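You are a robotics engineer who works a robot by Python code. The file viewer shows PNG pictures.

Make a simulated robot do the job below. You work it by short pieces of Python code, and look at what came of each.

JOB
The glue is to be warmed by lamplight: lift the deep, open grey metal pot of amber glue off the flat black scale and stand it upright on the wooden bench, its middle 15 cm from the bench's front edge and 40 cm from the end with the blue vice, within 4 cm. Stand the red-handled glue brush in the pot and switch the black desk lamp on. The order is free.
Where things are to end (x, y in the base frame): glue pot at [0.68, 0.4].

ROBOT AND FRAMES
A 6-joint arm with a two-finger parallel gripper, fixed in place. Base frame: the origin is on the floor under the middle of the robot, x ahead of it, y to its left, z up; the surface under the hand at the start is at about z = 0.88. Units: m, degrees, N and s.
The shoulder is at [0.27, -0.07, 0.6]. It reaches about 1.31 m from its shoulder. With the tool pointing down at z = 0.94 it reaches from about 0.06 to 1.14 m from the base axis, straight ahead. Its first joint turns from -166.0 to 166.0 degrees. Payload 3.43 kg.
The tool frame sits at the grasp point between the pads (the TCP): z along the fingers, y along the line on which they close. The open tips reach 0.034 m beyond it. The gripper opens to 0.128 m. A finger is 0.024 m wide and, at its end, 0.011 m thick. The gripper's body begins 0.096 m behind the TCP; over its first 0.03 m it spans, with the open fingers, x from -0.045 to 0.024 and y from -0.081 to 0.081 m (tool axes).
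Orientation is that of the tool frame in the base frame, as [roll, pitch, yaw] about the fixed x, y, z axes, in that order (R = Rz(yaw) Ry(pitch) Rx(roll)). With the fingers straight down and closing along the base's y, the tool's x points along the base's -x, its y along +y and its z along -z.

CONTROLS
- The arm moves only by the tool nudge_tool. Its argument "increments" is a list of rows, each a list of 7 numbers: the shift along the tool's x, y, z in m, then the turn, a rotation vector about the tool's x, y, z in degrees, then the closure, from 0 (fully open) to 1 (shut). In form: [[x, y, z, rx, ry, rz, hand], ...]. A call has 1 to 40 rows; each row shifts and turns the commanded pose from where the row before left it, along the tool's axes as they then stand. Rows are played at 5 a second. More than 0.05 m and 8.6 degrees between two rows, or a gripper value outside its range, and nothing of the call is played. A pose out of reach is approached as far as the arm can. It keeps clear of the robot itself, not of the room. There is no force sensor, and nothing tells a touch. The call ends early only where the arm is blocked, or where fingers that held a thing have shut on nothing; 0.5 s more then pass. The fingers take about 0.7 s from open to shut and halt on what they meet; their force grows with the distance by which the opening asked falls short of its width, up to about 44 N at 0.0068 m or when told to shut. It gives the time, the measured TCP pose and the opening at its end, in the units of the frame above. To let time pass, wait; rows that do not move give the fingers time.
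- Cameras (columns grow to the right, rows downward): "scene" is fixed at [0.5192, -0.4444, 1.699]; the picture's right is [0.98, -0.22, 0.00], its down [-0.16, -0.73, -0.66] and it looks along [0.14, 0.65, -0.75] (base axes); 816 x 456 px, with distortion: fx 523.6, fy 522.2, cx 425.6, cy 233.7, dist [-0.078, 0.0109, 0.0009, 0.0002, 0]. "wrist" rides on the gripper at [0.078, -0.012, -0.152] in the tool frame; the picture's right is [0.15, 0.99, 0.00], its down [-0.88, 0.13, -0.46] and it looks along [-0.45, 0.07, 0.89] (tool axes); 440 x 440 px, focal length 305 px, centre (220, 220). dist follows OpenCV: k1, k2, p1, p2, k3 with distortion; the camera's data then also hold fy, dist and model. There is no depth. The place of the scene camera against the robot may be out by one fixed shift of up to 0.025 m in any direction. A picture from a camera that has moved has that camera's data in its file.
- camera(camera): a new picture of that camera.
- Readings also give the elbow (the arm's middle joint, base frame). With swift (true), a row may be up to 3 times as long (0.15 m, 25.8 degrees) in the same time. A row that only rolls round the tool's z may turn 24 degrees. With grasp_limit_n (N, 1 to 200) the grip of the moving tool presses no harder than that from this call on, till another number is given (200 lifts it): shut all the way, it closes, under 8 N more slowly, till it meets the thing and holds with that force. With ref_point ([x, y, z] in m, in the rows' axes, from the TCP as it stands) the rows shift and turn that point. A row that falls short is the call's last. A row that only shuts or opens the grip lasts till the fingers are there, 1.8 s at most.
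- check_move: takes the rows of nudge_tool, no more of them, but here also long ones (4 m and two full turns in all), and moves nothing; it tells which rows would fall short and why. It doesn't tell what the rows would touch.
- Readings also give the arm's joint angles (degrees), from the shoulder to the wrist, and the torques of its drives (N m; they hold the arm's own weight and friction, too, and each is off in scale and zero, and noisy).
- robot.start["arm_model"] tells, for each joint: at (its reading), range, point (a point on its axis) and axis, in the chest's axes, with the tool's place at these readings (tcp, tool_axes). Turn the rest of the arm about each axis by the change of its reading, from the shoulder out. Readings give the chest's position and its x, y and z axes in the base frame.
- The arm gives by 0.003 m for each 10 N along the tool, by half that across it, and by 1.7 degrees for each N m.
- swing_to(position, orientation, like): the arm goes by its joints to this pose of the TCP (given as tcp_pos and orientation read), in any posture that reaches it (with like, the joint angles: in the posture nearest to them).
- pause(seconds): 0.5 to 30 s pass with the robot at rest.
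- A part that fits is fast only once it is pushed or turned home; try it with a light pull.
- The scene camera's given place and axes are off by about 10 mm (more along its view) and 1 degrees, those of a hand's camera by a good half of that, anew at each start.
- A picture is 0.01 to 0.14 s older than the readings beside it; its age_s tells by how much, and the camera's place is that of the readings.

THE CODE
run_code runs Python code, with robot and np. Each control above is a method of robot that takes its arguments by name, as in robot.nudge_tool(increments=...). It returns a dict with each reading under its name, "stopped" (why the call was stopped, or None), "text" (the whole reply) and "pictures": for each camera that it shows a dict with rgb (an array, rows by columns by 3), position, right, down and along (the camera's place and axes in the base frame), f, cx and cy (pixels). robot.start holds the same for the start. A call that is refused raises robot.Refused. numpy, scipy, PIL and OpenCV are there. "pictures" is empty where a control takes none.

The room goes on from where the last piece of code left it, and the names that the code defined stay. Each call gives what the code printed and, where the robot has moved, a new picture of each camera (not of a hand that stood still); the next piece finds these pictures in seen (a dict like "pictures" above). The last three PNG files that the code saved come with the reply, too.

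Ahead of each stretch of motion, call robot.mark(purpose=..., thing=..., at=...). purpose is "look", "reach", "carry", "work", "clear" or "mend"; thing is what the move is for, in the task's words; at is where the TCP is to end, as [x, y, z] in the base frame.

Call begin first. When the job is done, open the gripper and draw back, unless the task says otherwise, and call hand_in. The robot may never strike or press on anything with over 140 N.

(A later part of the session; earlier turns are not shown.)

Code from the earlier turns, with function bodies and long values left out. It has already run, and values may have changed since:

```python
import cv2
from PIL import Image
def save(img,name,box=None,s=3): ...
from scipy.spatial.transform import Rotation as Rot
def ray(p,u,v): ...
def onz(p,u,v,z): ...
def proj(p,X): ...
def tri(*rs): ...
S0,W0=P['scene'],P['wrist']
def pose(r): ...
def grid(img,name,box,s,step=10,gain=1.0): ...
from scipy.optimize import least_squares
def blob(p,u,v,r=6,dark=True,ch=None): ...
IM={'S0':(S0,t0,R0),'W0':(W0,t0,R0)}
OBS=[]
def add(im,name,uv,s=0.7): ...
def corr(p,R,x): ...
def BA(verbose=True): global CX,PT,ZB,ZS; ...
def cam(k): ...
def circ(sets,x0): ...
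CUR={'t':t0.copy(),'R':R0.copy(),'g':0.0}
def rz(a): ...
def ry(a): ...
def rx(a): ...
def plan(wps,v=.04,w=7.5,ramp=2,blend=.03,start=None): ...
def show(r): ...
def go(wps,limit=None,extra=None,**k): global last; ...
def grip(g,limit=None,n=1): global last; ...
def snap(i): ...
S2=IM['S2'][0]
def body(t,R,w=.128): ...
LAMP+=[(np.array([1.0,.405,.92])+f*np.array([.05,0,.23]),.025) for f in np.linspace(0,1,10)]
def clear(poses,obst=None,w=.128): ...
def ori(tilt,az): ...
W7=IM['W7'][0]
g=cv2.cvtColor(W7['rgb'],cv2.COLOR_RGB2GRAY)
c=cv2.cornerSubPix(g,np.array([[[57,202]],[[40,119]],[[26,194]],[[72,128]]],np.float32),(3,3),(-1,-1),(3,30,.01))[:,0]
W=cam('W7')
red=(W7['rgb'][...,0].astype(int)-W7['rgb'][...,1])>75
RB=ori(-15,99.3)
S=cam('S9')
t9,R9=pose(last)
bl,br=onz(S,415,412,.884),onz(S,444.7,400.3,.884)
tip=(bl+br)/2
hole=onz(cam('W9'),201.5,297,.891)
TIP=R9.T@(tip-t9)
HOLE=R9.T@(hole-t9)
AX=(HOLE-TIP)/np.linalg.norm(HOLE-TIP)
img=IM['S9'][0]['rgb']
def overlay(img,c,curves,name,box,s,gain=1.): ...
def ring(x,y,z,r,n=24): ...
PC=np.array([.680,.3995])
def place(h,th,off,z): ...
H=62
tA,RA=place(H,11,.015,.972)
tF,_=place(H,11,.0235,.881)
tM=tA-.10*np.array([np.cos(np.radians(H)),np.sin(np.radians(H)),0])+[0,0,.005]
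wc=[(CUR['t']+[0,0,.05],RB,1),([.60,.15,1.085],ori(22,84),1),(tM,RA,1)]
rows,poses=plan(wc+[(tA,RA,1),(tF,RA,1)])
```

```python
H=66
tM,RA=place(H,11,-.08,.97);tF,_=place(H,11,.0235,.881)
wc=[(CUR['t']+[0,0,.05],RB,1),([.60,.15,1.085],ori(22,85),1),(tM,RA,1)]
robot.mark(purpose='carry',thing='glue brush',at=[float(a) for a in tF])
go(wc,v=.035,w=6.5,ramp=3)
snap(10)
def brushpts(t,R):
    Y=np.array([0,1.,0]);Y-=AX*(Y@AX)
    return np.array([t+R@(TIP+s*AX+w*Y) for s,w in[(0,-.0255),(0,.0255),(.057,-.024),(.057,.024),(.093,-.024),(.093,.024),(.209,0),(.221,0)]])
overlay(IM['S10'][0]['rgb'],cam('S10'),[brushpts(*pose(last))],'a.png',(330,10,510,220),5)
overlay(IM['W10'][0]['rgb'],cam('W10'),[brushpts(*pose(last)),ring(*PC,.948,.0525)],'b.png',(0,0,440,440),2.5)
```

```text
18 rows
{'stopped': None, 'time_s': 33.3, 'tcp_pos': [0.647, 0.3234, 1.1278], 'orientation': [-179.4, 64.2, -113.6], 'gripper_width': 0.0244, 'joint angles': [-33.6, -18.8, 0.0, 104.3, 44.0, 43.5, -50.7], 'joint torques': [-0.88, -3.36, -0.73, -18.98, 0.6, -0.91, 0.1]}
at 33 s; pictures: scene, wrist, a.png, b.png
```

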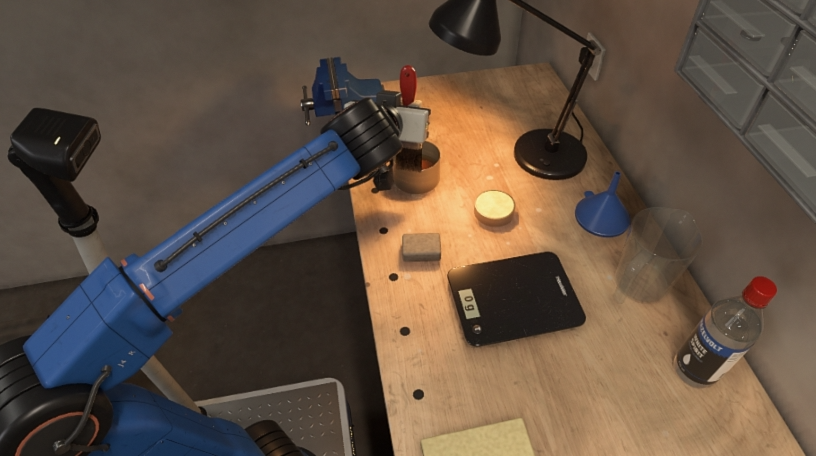

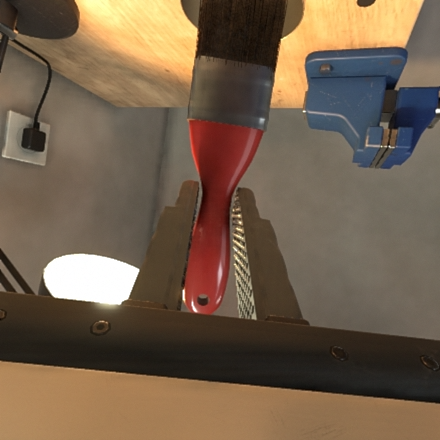

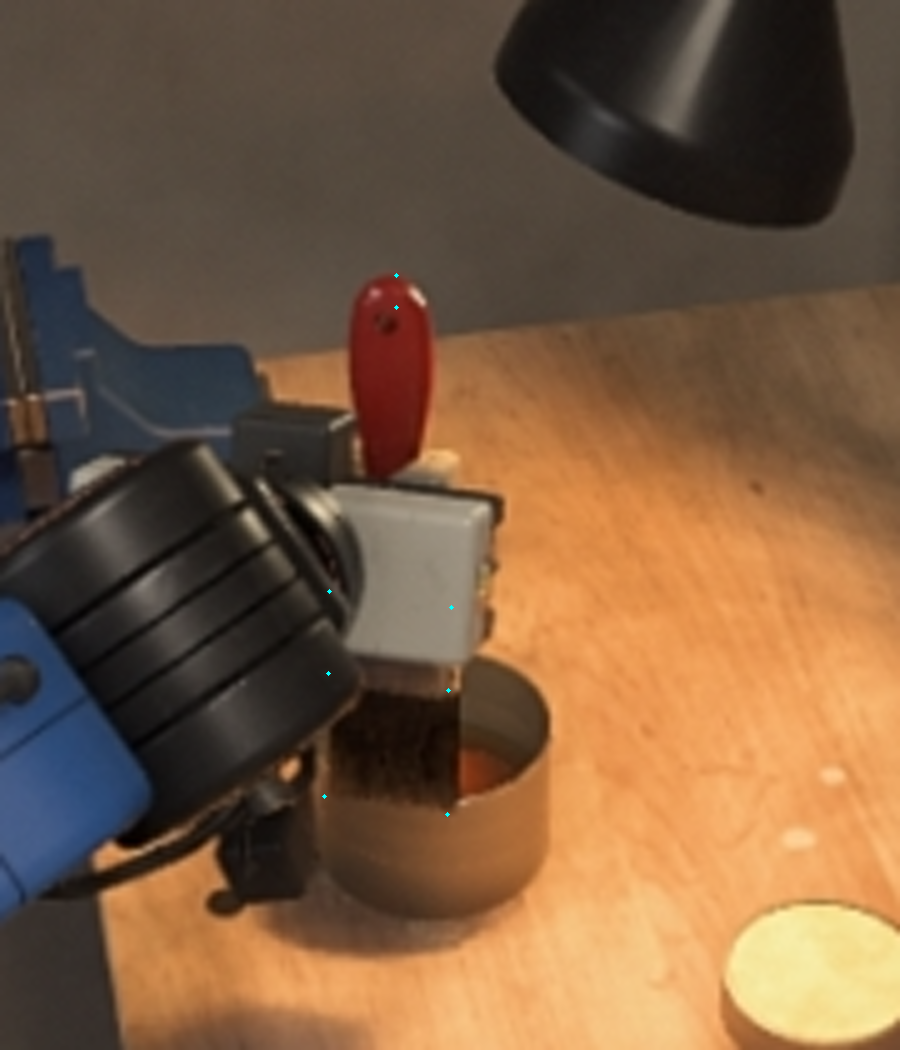

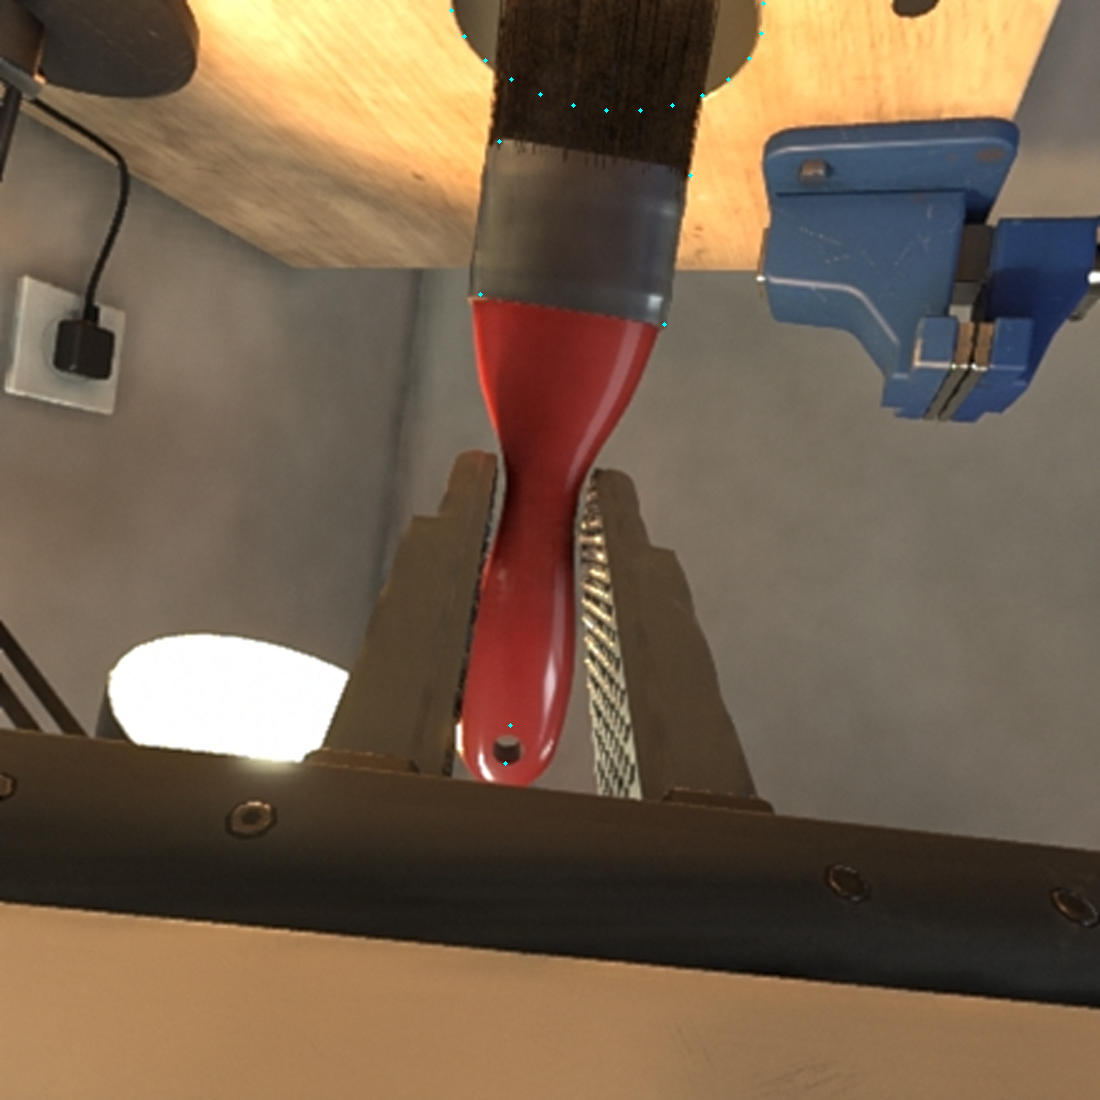

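```python
grid(IM['S10'][0]['rgb'],'a.png',(385,55,445,185),9,gain=1.5)
a=np.hstack([IM['W9'][0]['rgb'][30:145,180:290],IM['W10'][0]['rgb'][30:145,180:290]]);b=np.hstack([IM['W9'][0]['rgb'][275:325,160:270],IM['W10'][0]['rgb'][275:325,160:270]])
save(np.vstack([a,b]),'b.png',None,6)
shW=np.array([(110,690),(125,657),(165,637),(210,633),(270,643),(345,672),(130,735)])/2.5-.5
shS=np.array([(114,140),(140,195),(200,245),(300,297),(400,326),(480,331),(520,312)])/6+[410-.5,-.5]
def res(x):
    n=rx(x[5])@ry(x[4])@np.array([0,0,1.]);out=[]
    for c,pts in((cam('W10'),shW),(cam('S1'),shS)):
        for uv in pts:
            o,d=ray(c,*uv);X=o+d*((x[:3]-o)@n)/(d@n);out.append(np.linalg.norm(X-x[:3])-x[3])
    return np.array(out+[x[5]*.0002])
s=least_squares(res,[.777,.4,1.215,.07,20,0]);print(s.x,np.abs(s.fun).max());SHD=s.x
for k in('W9','W10'): print(blob(IM[k][0],202,298,8,1,0))
```

```text
[ 0.7759  0.4121  1.2088  0.0682 20.1951  0.2396] 0.001500603439303999
(np.float64(201.8), np.float64(297.07))
(np.float64(202.39), np.float64(300.79))
at 33 s; pictures: a.png, b.png
```

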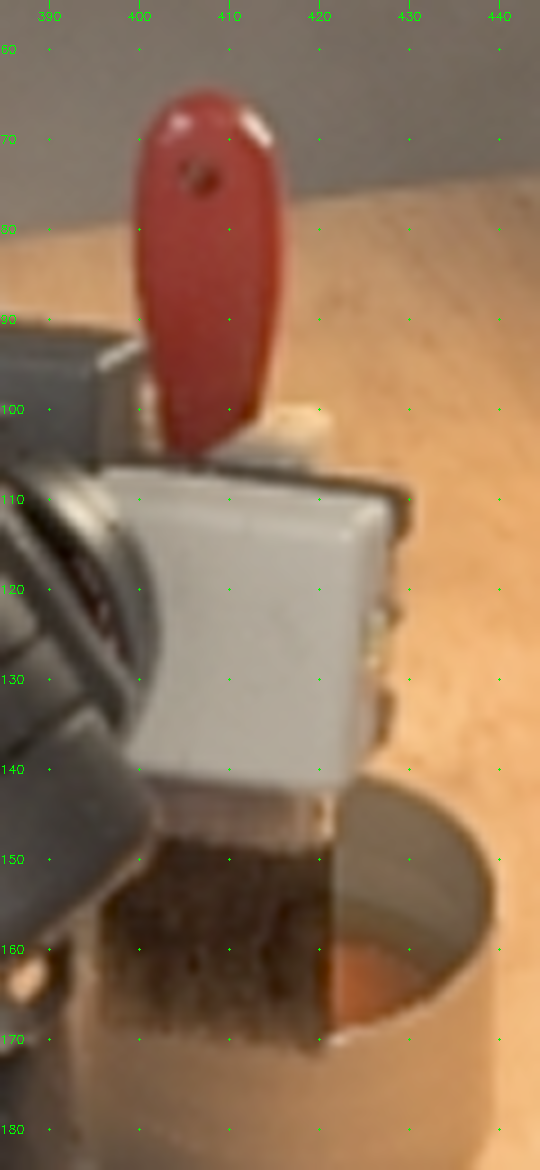

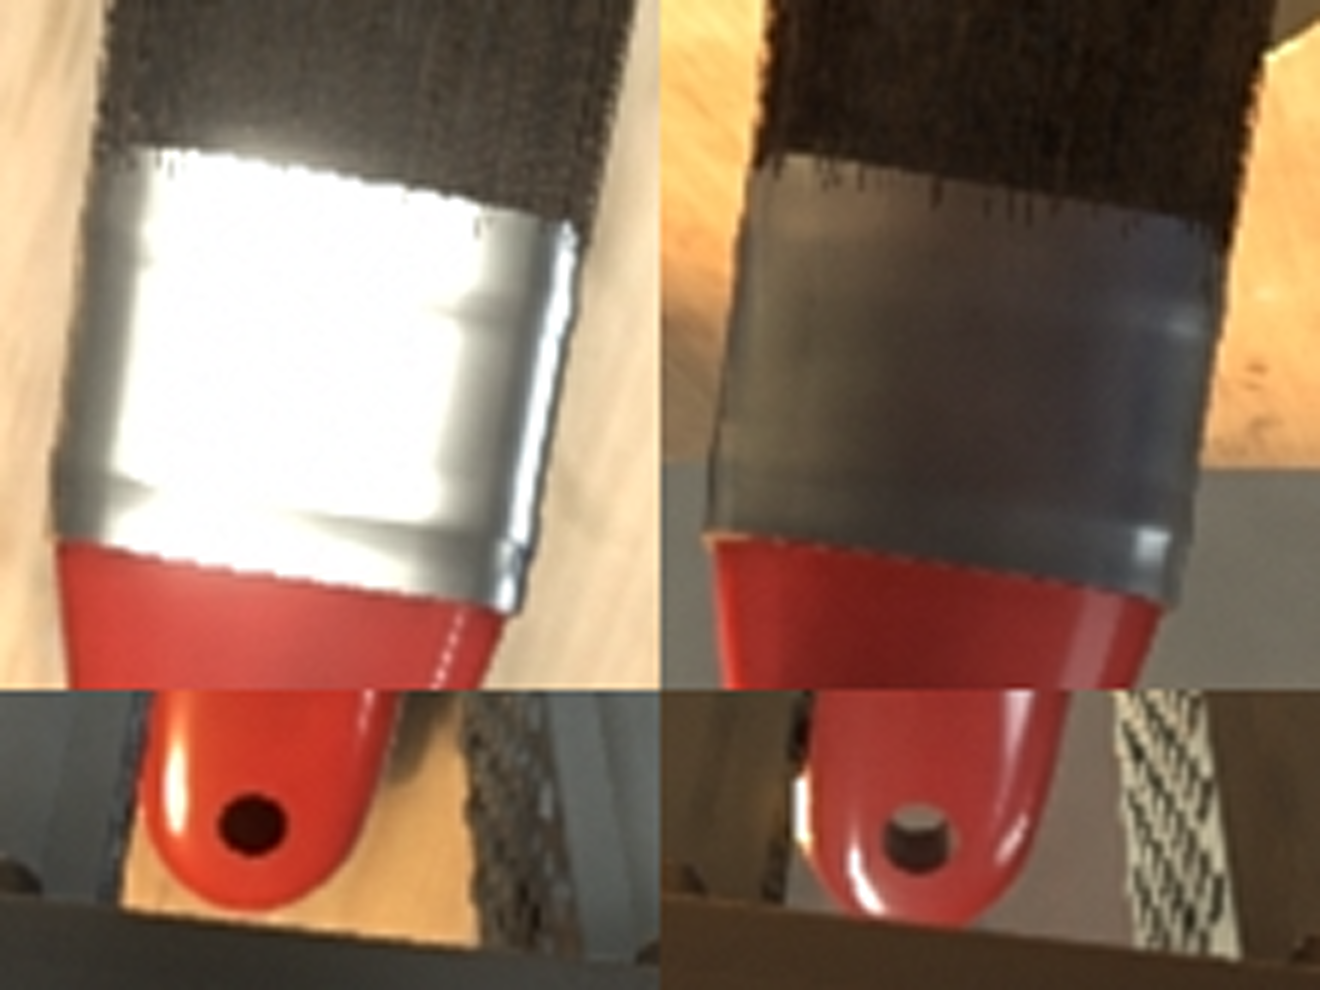

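```python
t10,R10=pose(last)
def tl(uv,z): return R9.T@(onz(cam('W9'),*uv,z)-t9)
feat=[(tl((201.7,297),.891),'W10',(202.4,299.5),.4),(tl((188.8,119.3),.889),'W10',(187.5,118.8),.7),(tl((266,132),.889),'W10',(265.5,131.3),.7),(tl((276.5,68),.889),'W10',(274.6,68),1),(tl((201.7,297),.891),'S10',(407,74),1),(R9.T@(bl-t9),'S10',(396.5,168.7),1.2),(R9.T@(br-t9),'S10',(421.3,171.5),1.2)]
piv=np.array([-.008,0,.029])
def tf(x,p): return Rot.from_rotvec(x[:3]).as_matrix()@(p-piv)+piv+x[3:]
def res(x): return np.r_[np.concatenate([(proj(cam(k),t10+R10@tf(x,p))[0]-uv)/s for p,k,uv,s in feat]),x[3:]/.0007,x[:3]/.06]
s=least_squares(res,np.zeros(6),x_scale=.01);print(np.degrees(s.x[:3]),s.x[3:],s.fun)
TIP0,HOLE0=R9.T@(tip-t9),R9.T@(hole-t9)
TIP,HOLE=tf(s.x,TIP0),tf(s.x,HOLE0);AX=(HOLE-TIP)/np.linalg.norm(HOLE-TIP);print(TIP,AX,'world',t10+R10@TIP,rz(-H)@R10@AX)
rimpts=SHD[:3]+ring(0,0,0,SHD[3]+.002,60)@ry(SHD[4]).T
for off,z,th in[(-.02,.968,12),(-.005,.962,12),(.005,.94,13),(.0235,.881,13)]:
    t,R=place(H,th,off,z);e=t+R@(TIP+.208*AX);print(t,e,np.linalg.norm(rimpts-e,axis=1).min()-.015,rz(-H)@R@AX)
```

```text
[-0.2466 -2.5886 -0.624 ] [-0.0017 -0.0011 -0.0024] [ 0.4741 -1.4046  1.2015  0.1071 -0.4534 -0.7987 -0.2156 -0.1151  0.6769 -2.018  -0.0395 -1.6431 -0.2308 -1.5811 -2.3755 -1.6147 -3.4108 -0.0717
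 -0.753  -0.1815]
[ 0.1354 -0.001   0.0742] [-0.9533  0.0015 -0.3022] world [0.6518 0.3299 0.9736] [0.1428 0.0057 0.9897]
[0.6691 0.3774 1.1223] [0.6854 0.4124 1.1732] 0.049743309424412074 [0.1635 0.0015 0.9865]
[0.6752 0.3911 1.1163] [0.6915 0.4261 1.1672] 0.05332991240687135 [0.1635 0.0015 0.9865]
[0.6803 0.4027 1.0943] [0.697  0.4385 1.1446] 0.07342841767853436 [0.1807 0.0015 0.9835]
[0.6879 0.4196 1.0353] [0.7046 0.4554 1.0856] 0.12680703145465244 [0.1807 0.0015 0.9835]
at 33 s; pictures: none, as the robot has not moved
```

```python
x=np.r_[s.x[:3]*.9,s.x[3:]*.3];TIP,HOLE=tf(x,TIP0),tf(x,HOLE0);AX=(HOLE-TIP)/np.linalg.norm(HOLE-TIP)
wd=[(*place(H,12,-.012,.968),1),(*place(H,13.5,.012,.935),1),(*place(H,13.5,.021,.90),1),(*place(H,13.5,.022,.881),1)]
for t,R in plan(wd,v=.018,ramp=3,blend=.012)[1]: p=t+R@TIP;print(rz(-H)@(p-np.r_[PC,0]))
go(wd,v=.018,ramp=3,blend=.012)
snap(11);t,R=pose(last);print('tip',rz(-H)@(t+R@TIP-np.r_[PC,0]),rz(-H)@R@AX)
overlay(IM['S11'][0]['rgb'],cam('S11'),[brushpts(*pose(last))],'a.png',(330,10,510,220),5)
overlay(IM['W11'][0]['rgb'],cam('W11'),[brushpts(*pose(last)),ring(*PC,.948,.0525)],'b.png',(0,0,440,440),2.5)
```

```text
[-0.0704 -0.0015  0.9696]
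[-0.0626 -0.0013  0.9694]
[-0.0508 -0.001   0.9691]
[-0.0352 -0.0006  0.9686]
[-0.0197 -0.0002  0.9678]
[-0.0074 -0.      0.9612]
[0.0018 0.     0.949 ]
[0.0101 0.     0.9361]
[0.0156 0.     0.9212]
[ 0.0194 -0.      0.9053]
[0.0212 0.     0.8932]
[0.0218 0.     0.8851]
[ 0.022 -0.     0.881]
13 rows
{'stopped': None, 'time_s': 36.3, 'tcp_pos': [0.6893, 0.4184, 1.0424], 'orientation': [179.9, 61.9, -114.3], 'gripper_width': 0.0245, 'joint angles': [-41.2, -10.0, 0.0, 106.3, 44.1, 31.9, -51.6], 'joint torques': [-1.12, -7.71, -0.58, -14.62, -0.24, 0.19, 0.08]}
tip [ 0.023  -0.0007  0.8864] [ 0.1869 -0.0009  0.9824]
at 37 s; pictures: scene, wrist, a.png, b.png
```

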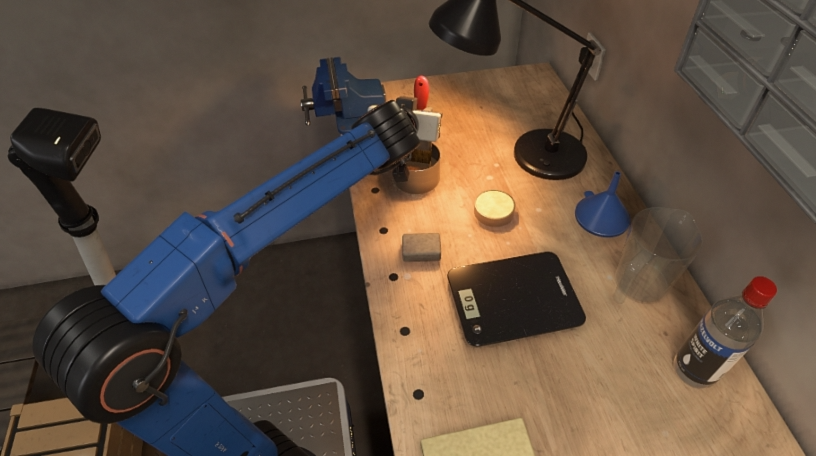

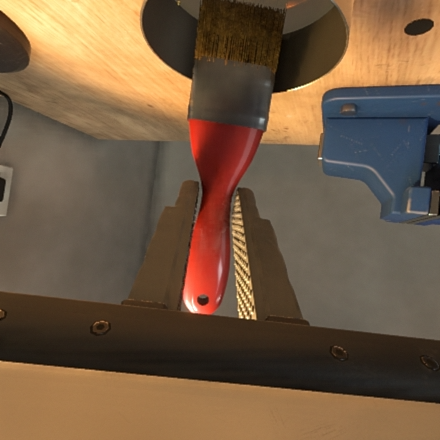

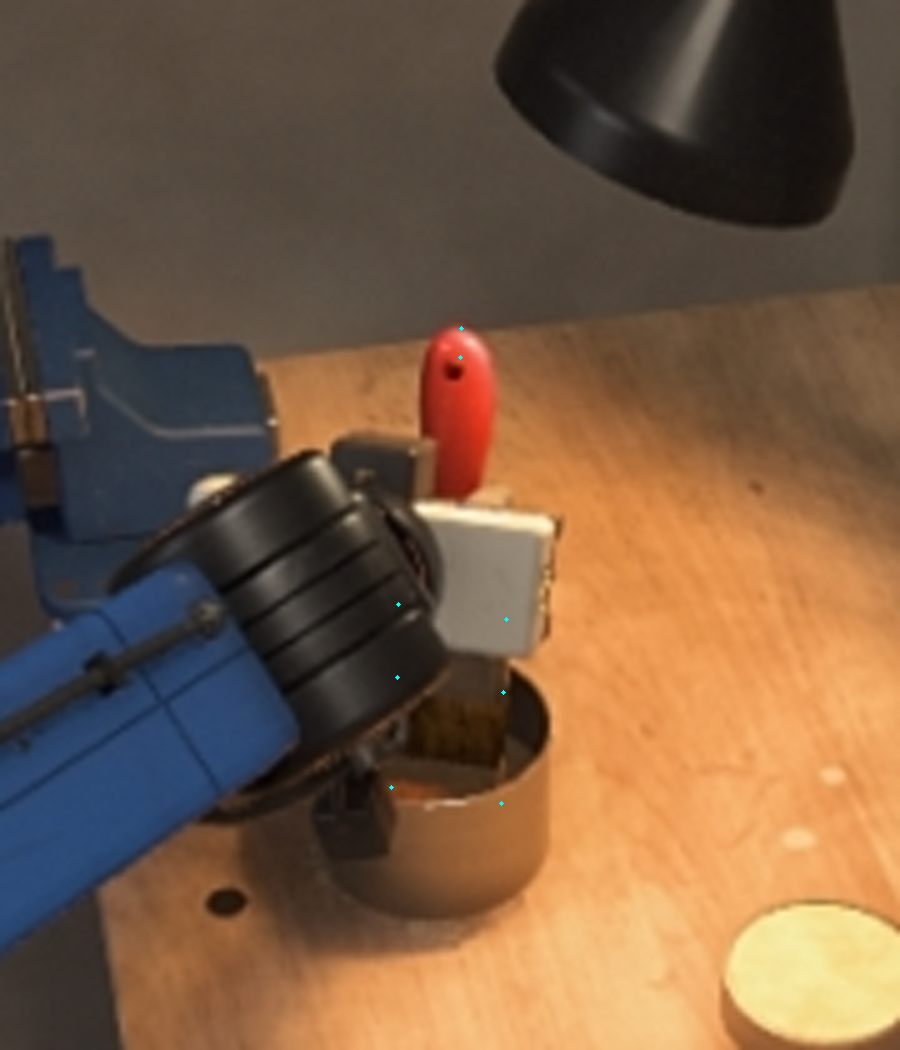

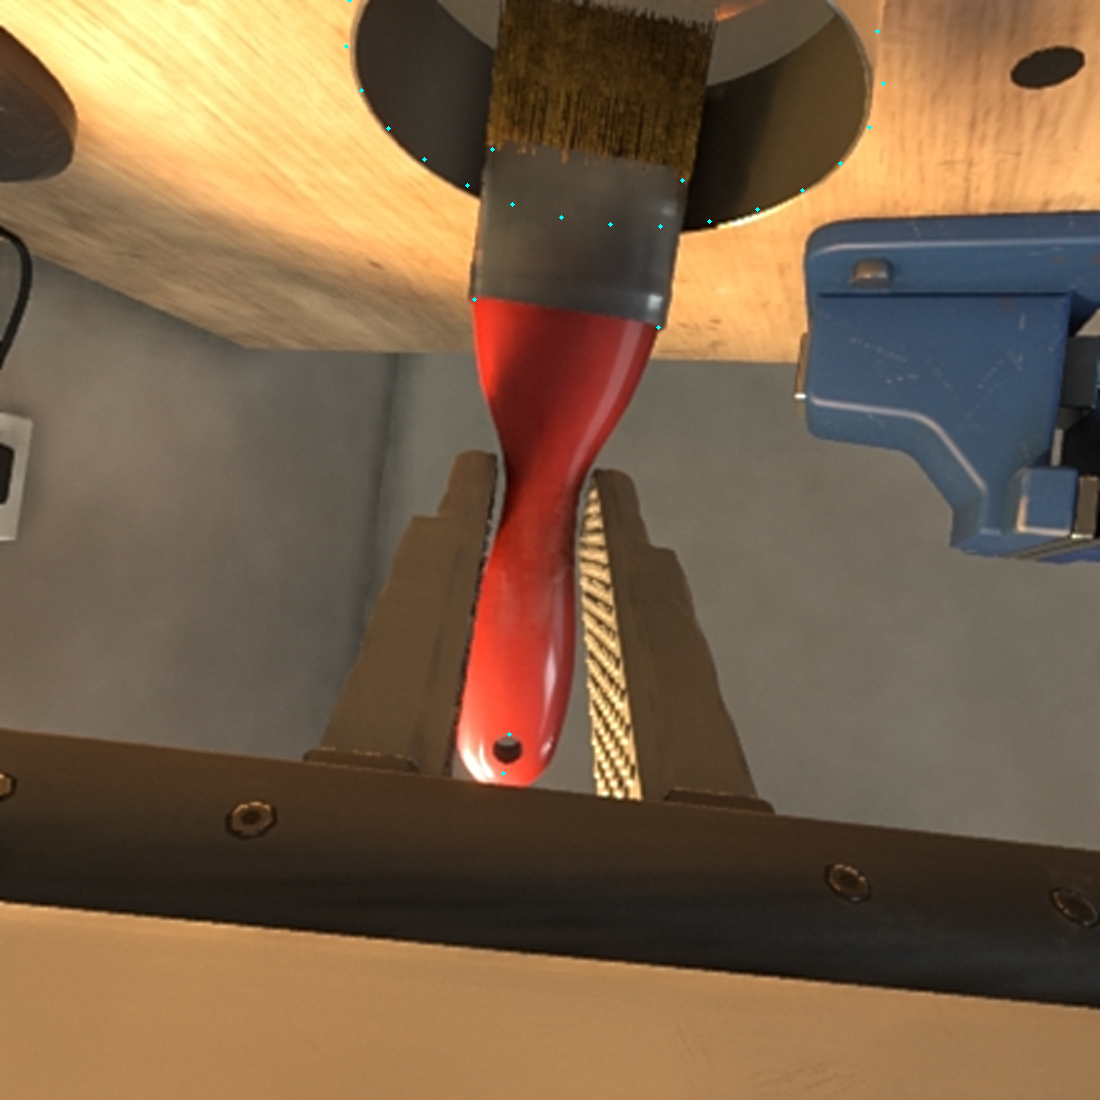

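```python
back=CUR['t']-.14*CUR['R'][:,2]
robot.mark(purpose='clear',thing='glue brush',at=[float(a) for a in back])
grip(.45)
snap(12)
save(IM['S12'][0]['rgb'],'a.png',(330,10,510,220),5);save(IM['W12'][0]['rgb'],'b.png',None,2.5)
```

```text
{'stopped': None, 'time_s': 38.0, 'tcp_pos': [0.6886, 0.4194, 1.0402], 'orientation': [179.6, 61.6, -114.5], 'gripper_width': 0.0705, 'joint angles': [-41.2, -9.9, 0.0, 106.4, 43.9, 31.9, -51.5], 'joint torques': [-1.39, -12.22, -0.72, -19.21, 0.34, -0.78, 0.09]}
at 38 s; pictures: scene, wrist, a.png, b.png
```

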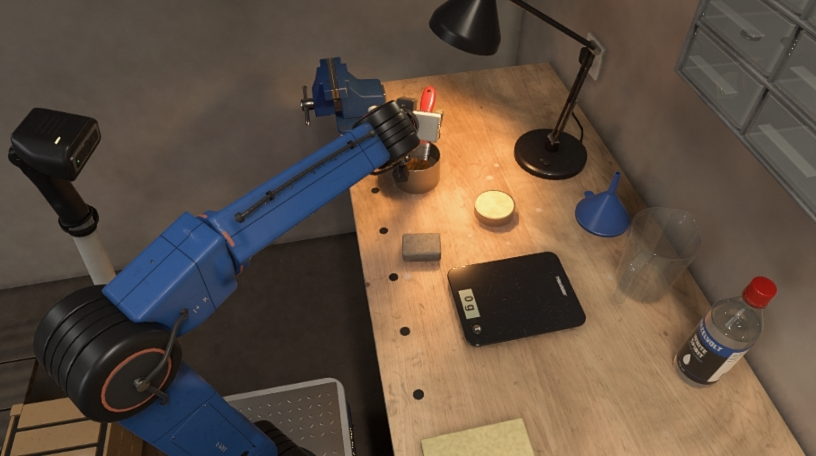

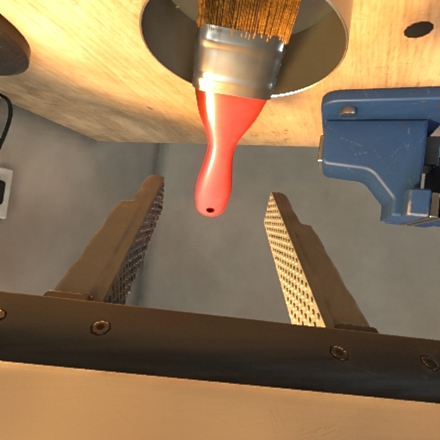

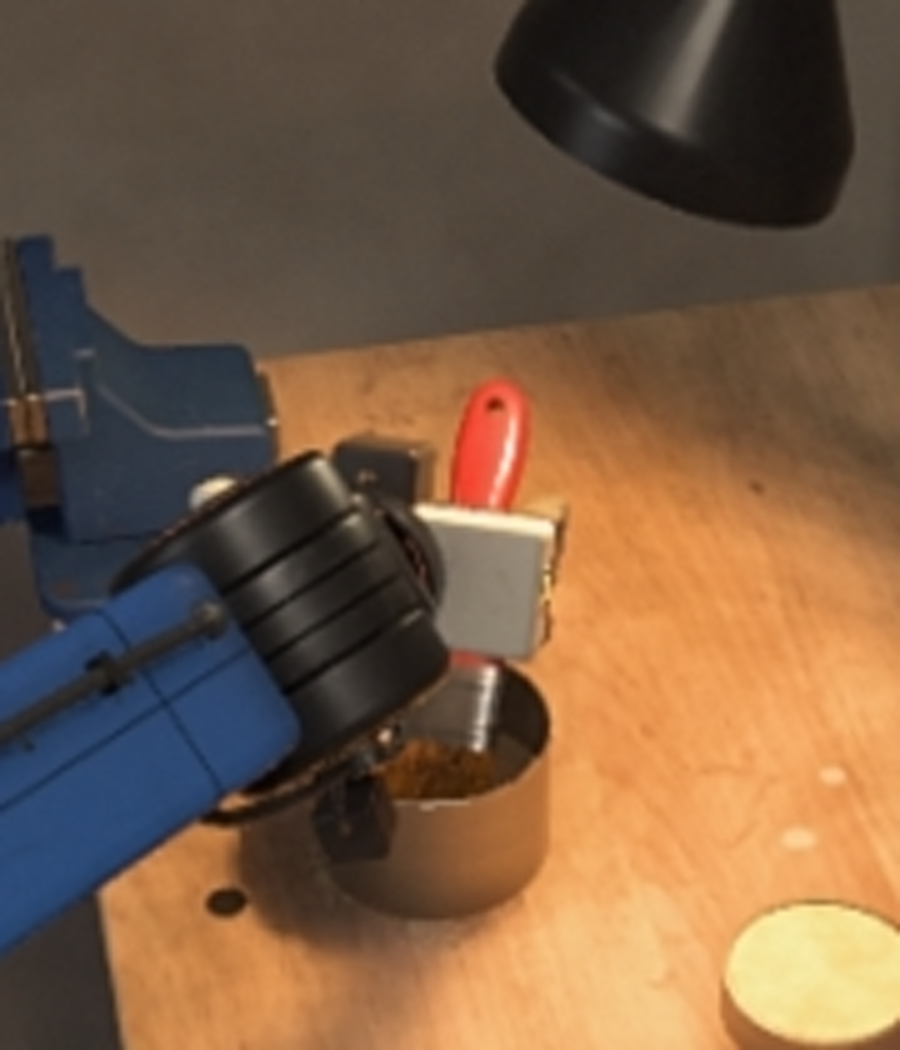

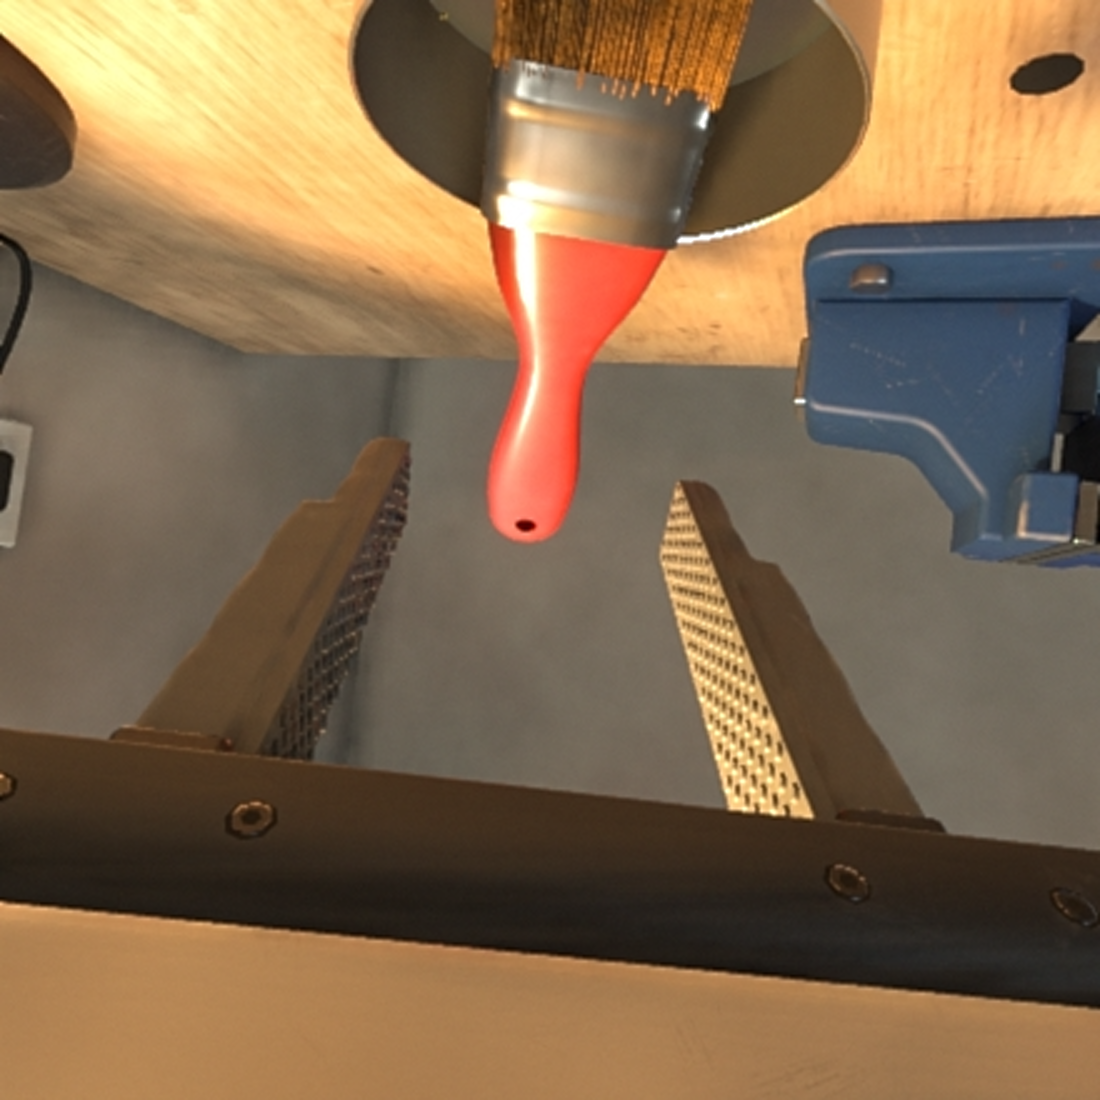

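```python
snap(13)
for i in('12','13'):
    a=blob(IM['W'+i][0],210,210,7,1,0);b=blob(IM['S'+i][0],429,90,3,1,0)
    X,e=tri(ray(cam('W'+i),*a),ray(cam('S'+i),*b));q=rz(-H)@(X-np.r_[PC,0]);print(a,b,X,e,q,'lean',np.degrees(np.arctan2(q[0]-.036,q[2]-.957)))
```

```text
(np.float64(209.71), np.float64(214.49)) (np.float64(428.53), np.float64(90.53)) [0.7305 0.5088 1.0308] [0.0012, 0.0012] [ 0.1204 -0.0017  1.0308] lean 48.86078079280961
(np.float64(209.73), np.float64(214.48)) (np.float64(428.52), np.float64(90.52)) [0.7305 0.5089 1.0308] [0.0012, 0.0012] [ 0.1205 -0.0017  1.0308] lean 48.88070120373854
at 38 s; pictures: none, as the robot has not moved
```

```python
go([(back,CUR['R'],0)],v=.035)
snap(14)
save(IM['S14'][0]['rgb'],'a.png',(330,10,620,240),4);overlay(IM['W14'][0]['rgb'],cam('W14'),[ring(*PC,.948,.0525)],'b.png',(0,0,440,440),2.5)
print(blob(IM['S14'][0],429,90,3,1,0))
A=cv2.cvtColor(S2['rgb'],cv2.COLOR_RGB2GRAY);Bq=cv2.cvtColor(IM['S14'][0]['rgb'],cv2.COLOR_RGB2GRAY)
save(np.dstack([A,Bq,Bq]),'c.png',(290,0,816,456),2)
```

```text
7 rows
{'stopped': None, 'time_s': 40.1, 'tcp_pos': [0.6383, 0.3051, 1.1054], 'orientation': [-179.6, 61.9, -113.9], 'gripper_width': 0.1282, 'joint angles': [-32.2, -20.4, 0.0, 107.0, 43.4, 45.2, -51.4], 'joint torques': [-1.34, -1.8, -0.74, -19.25, 0.55, -0.73, 0.1]}
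(np.float64(428.52), np.float64(90.53))
at 40 s; pictures: scene, wrist, a.png, b.png, c.png
```

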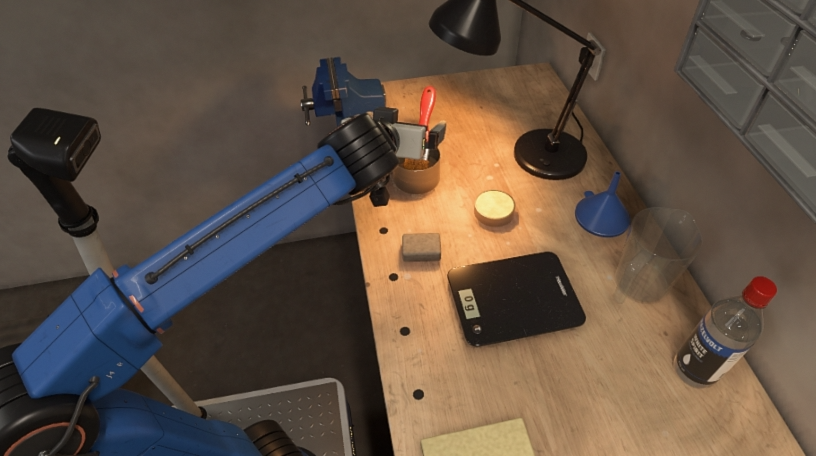

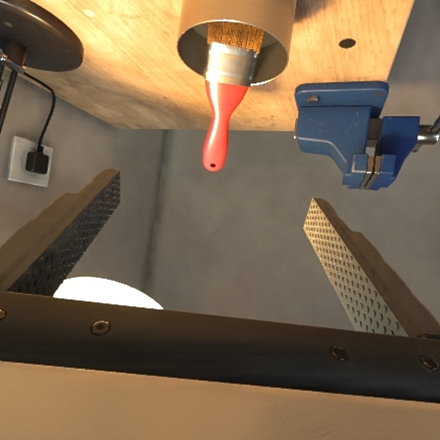

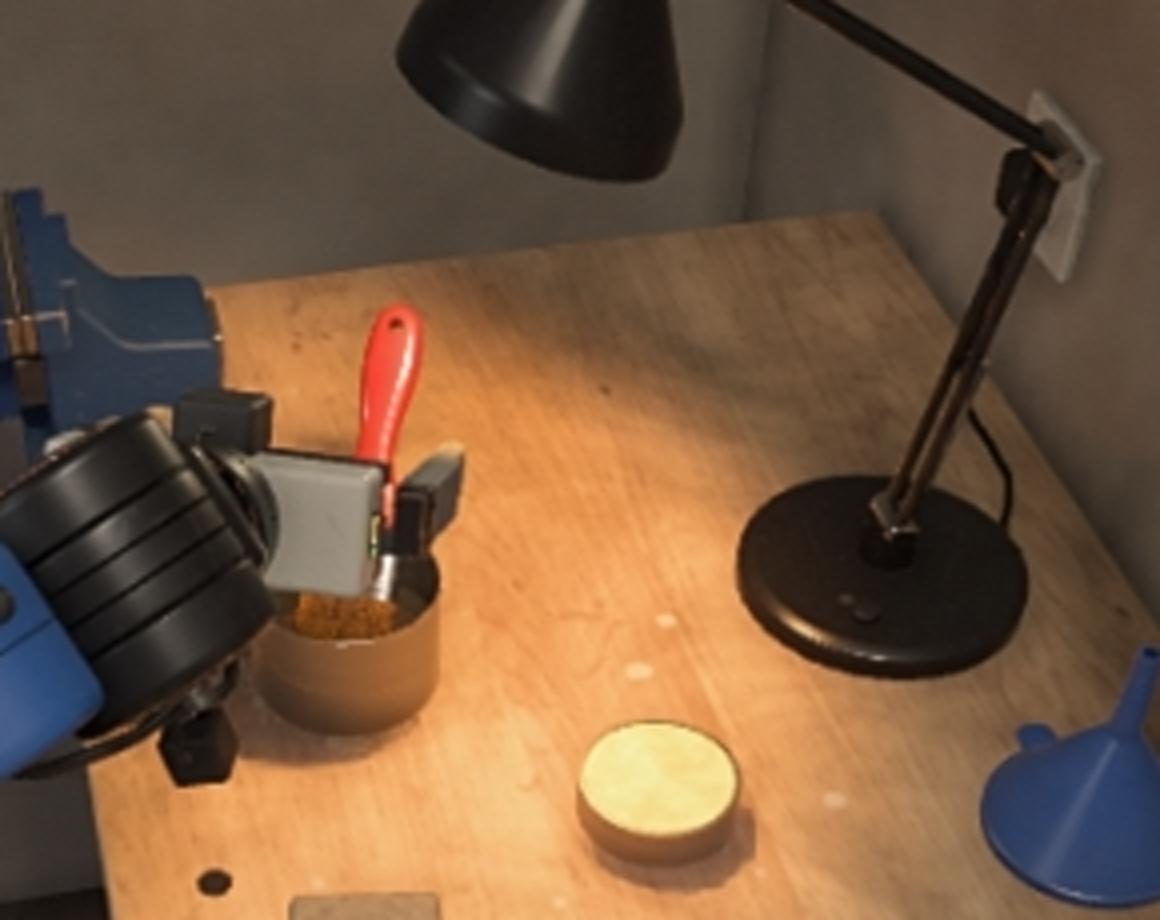

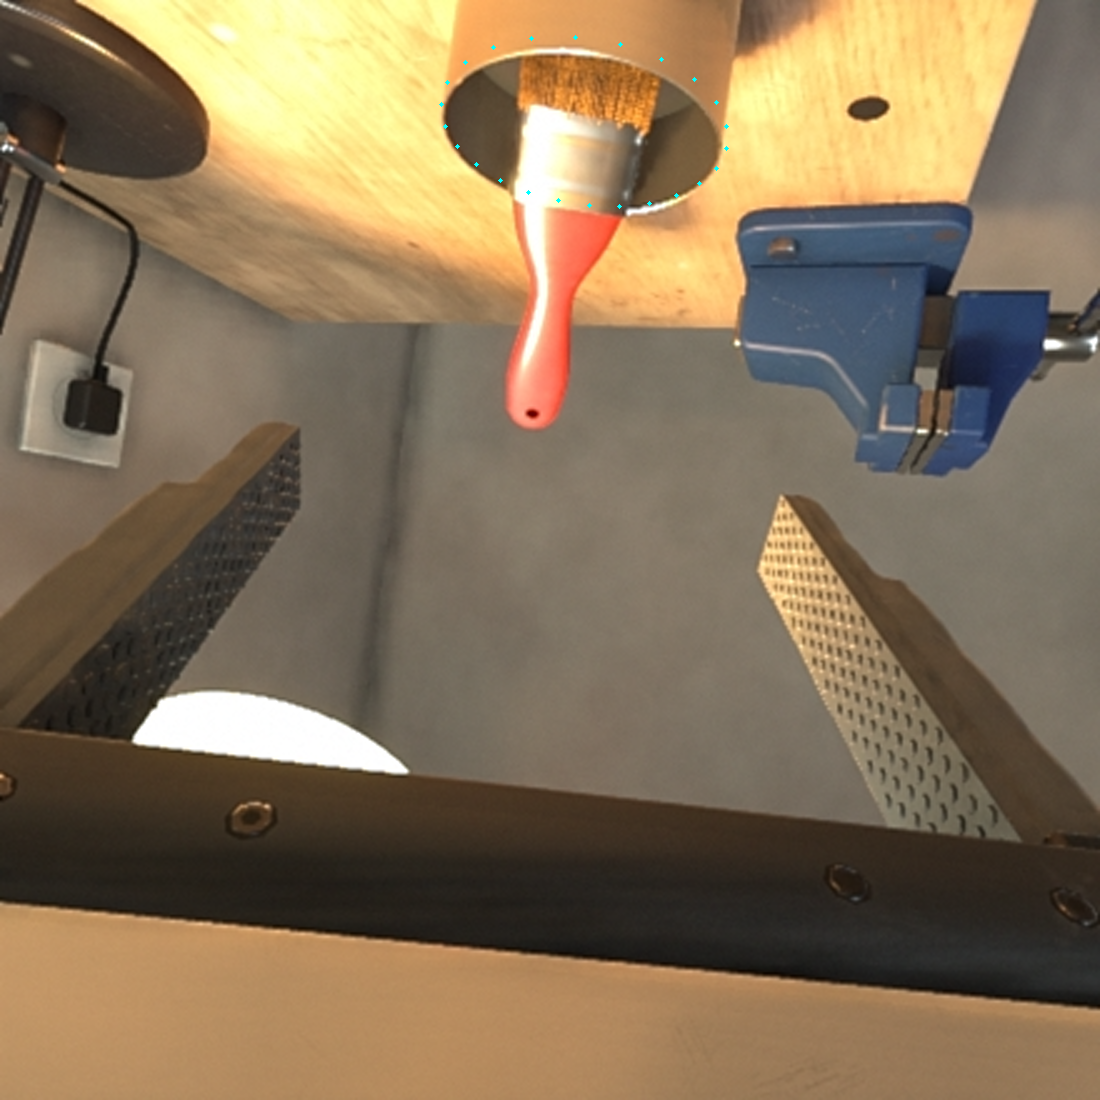

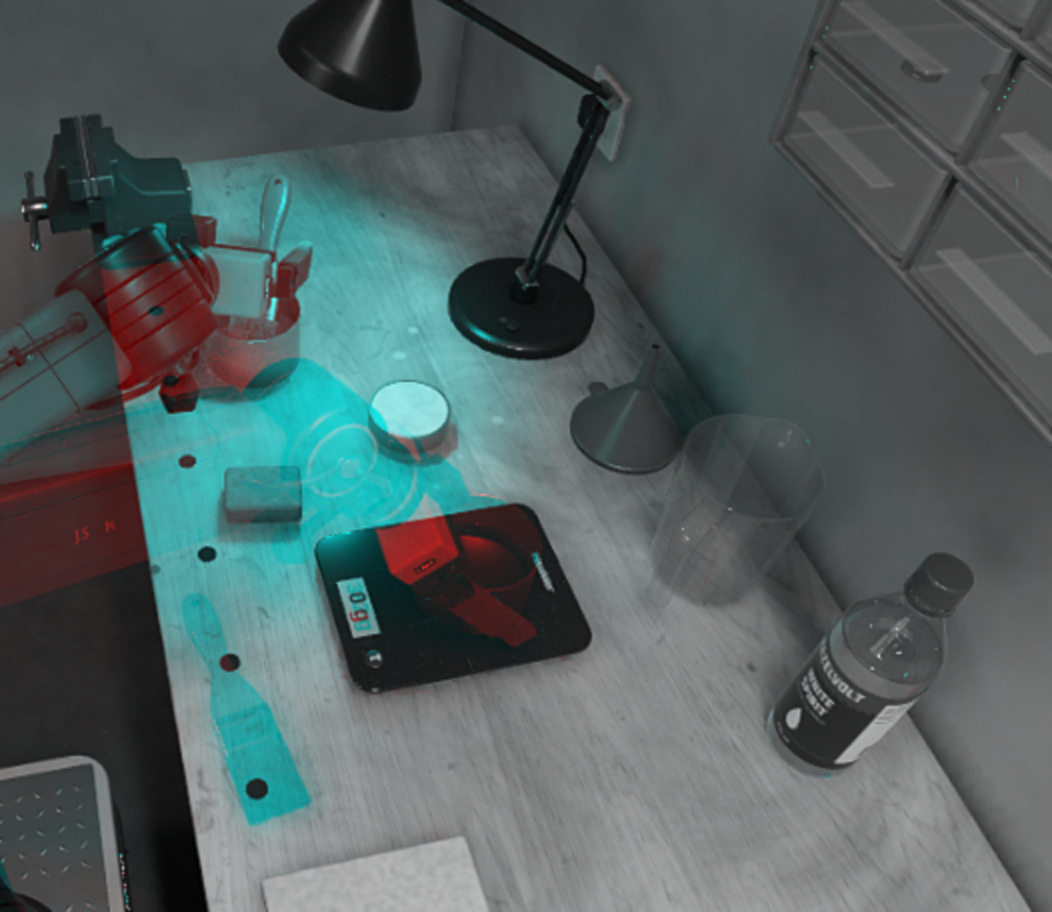

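Request:
hand_in()

```text
Handed in.
```

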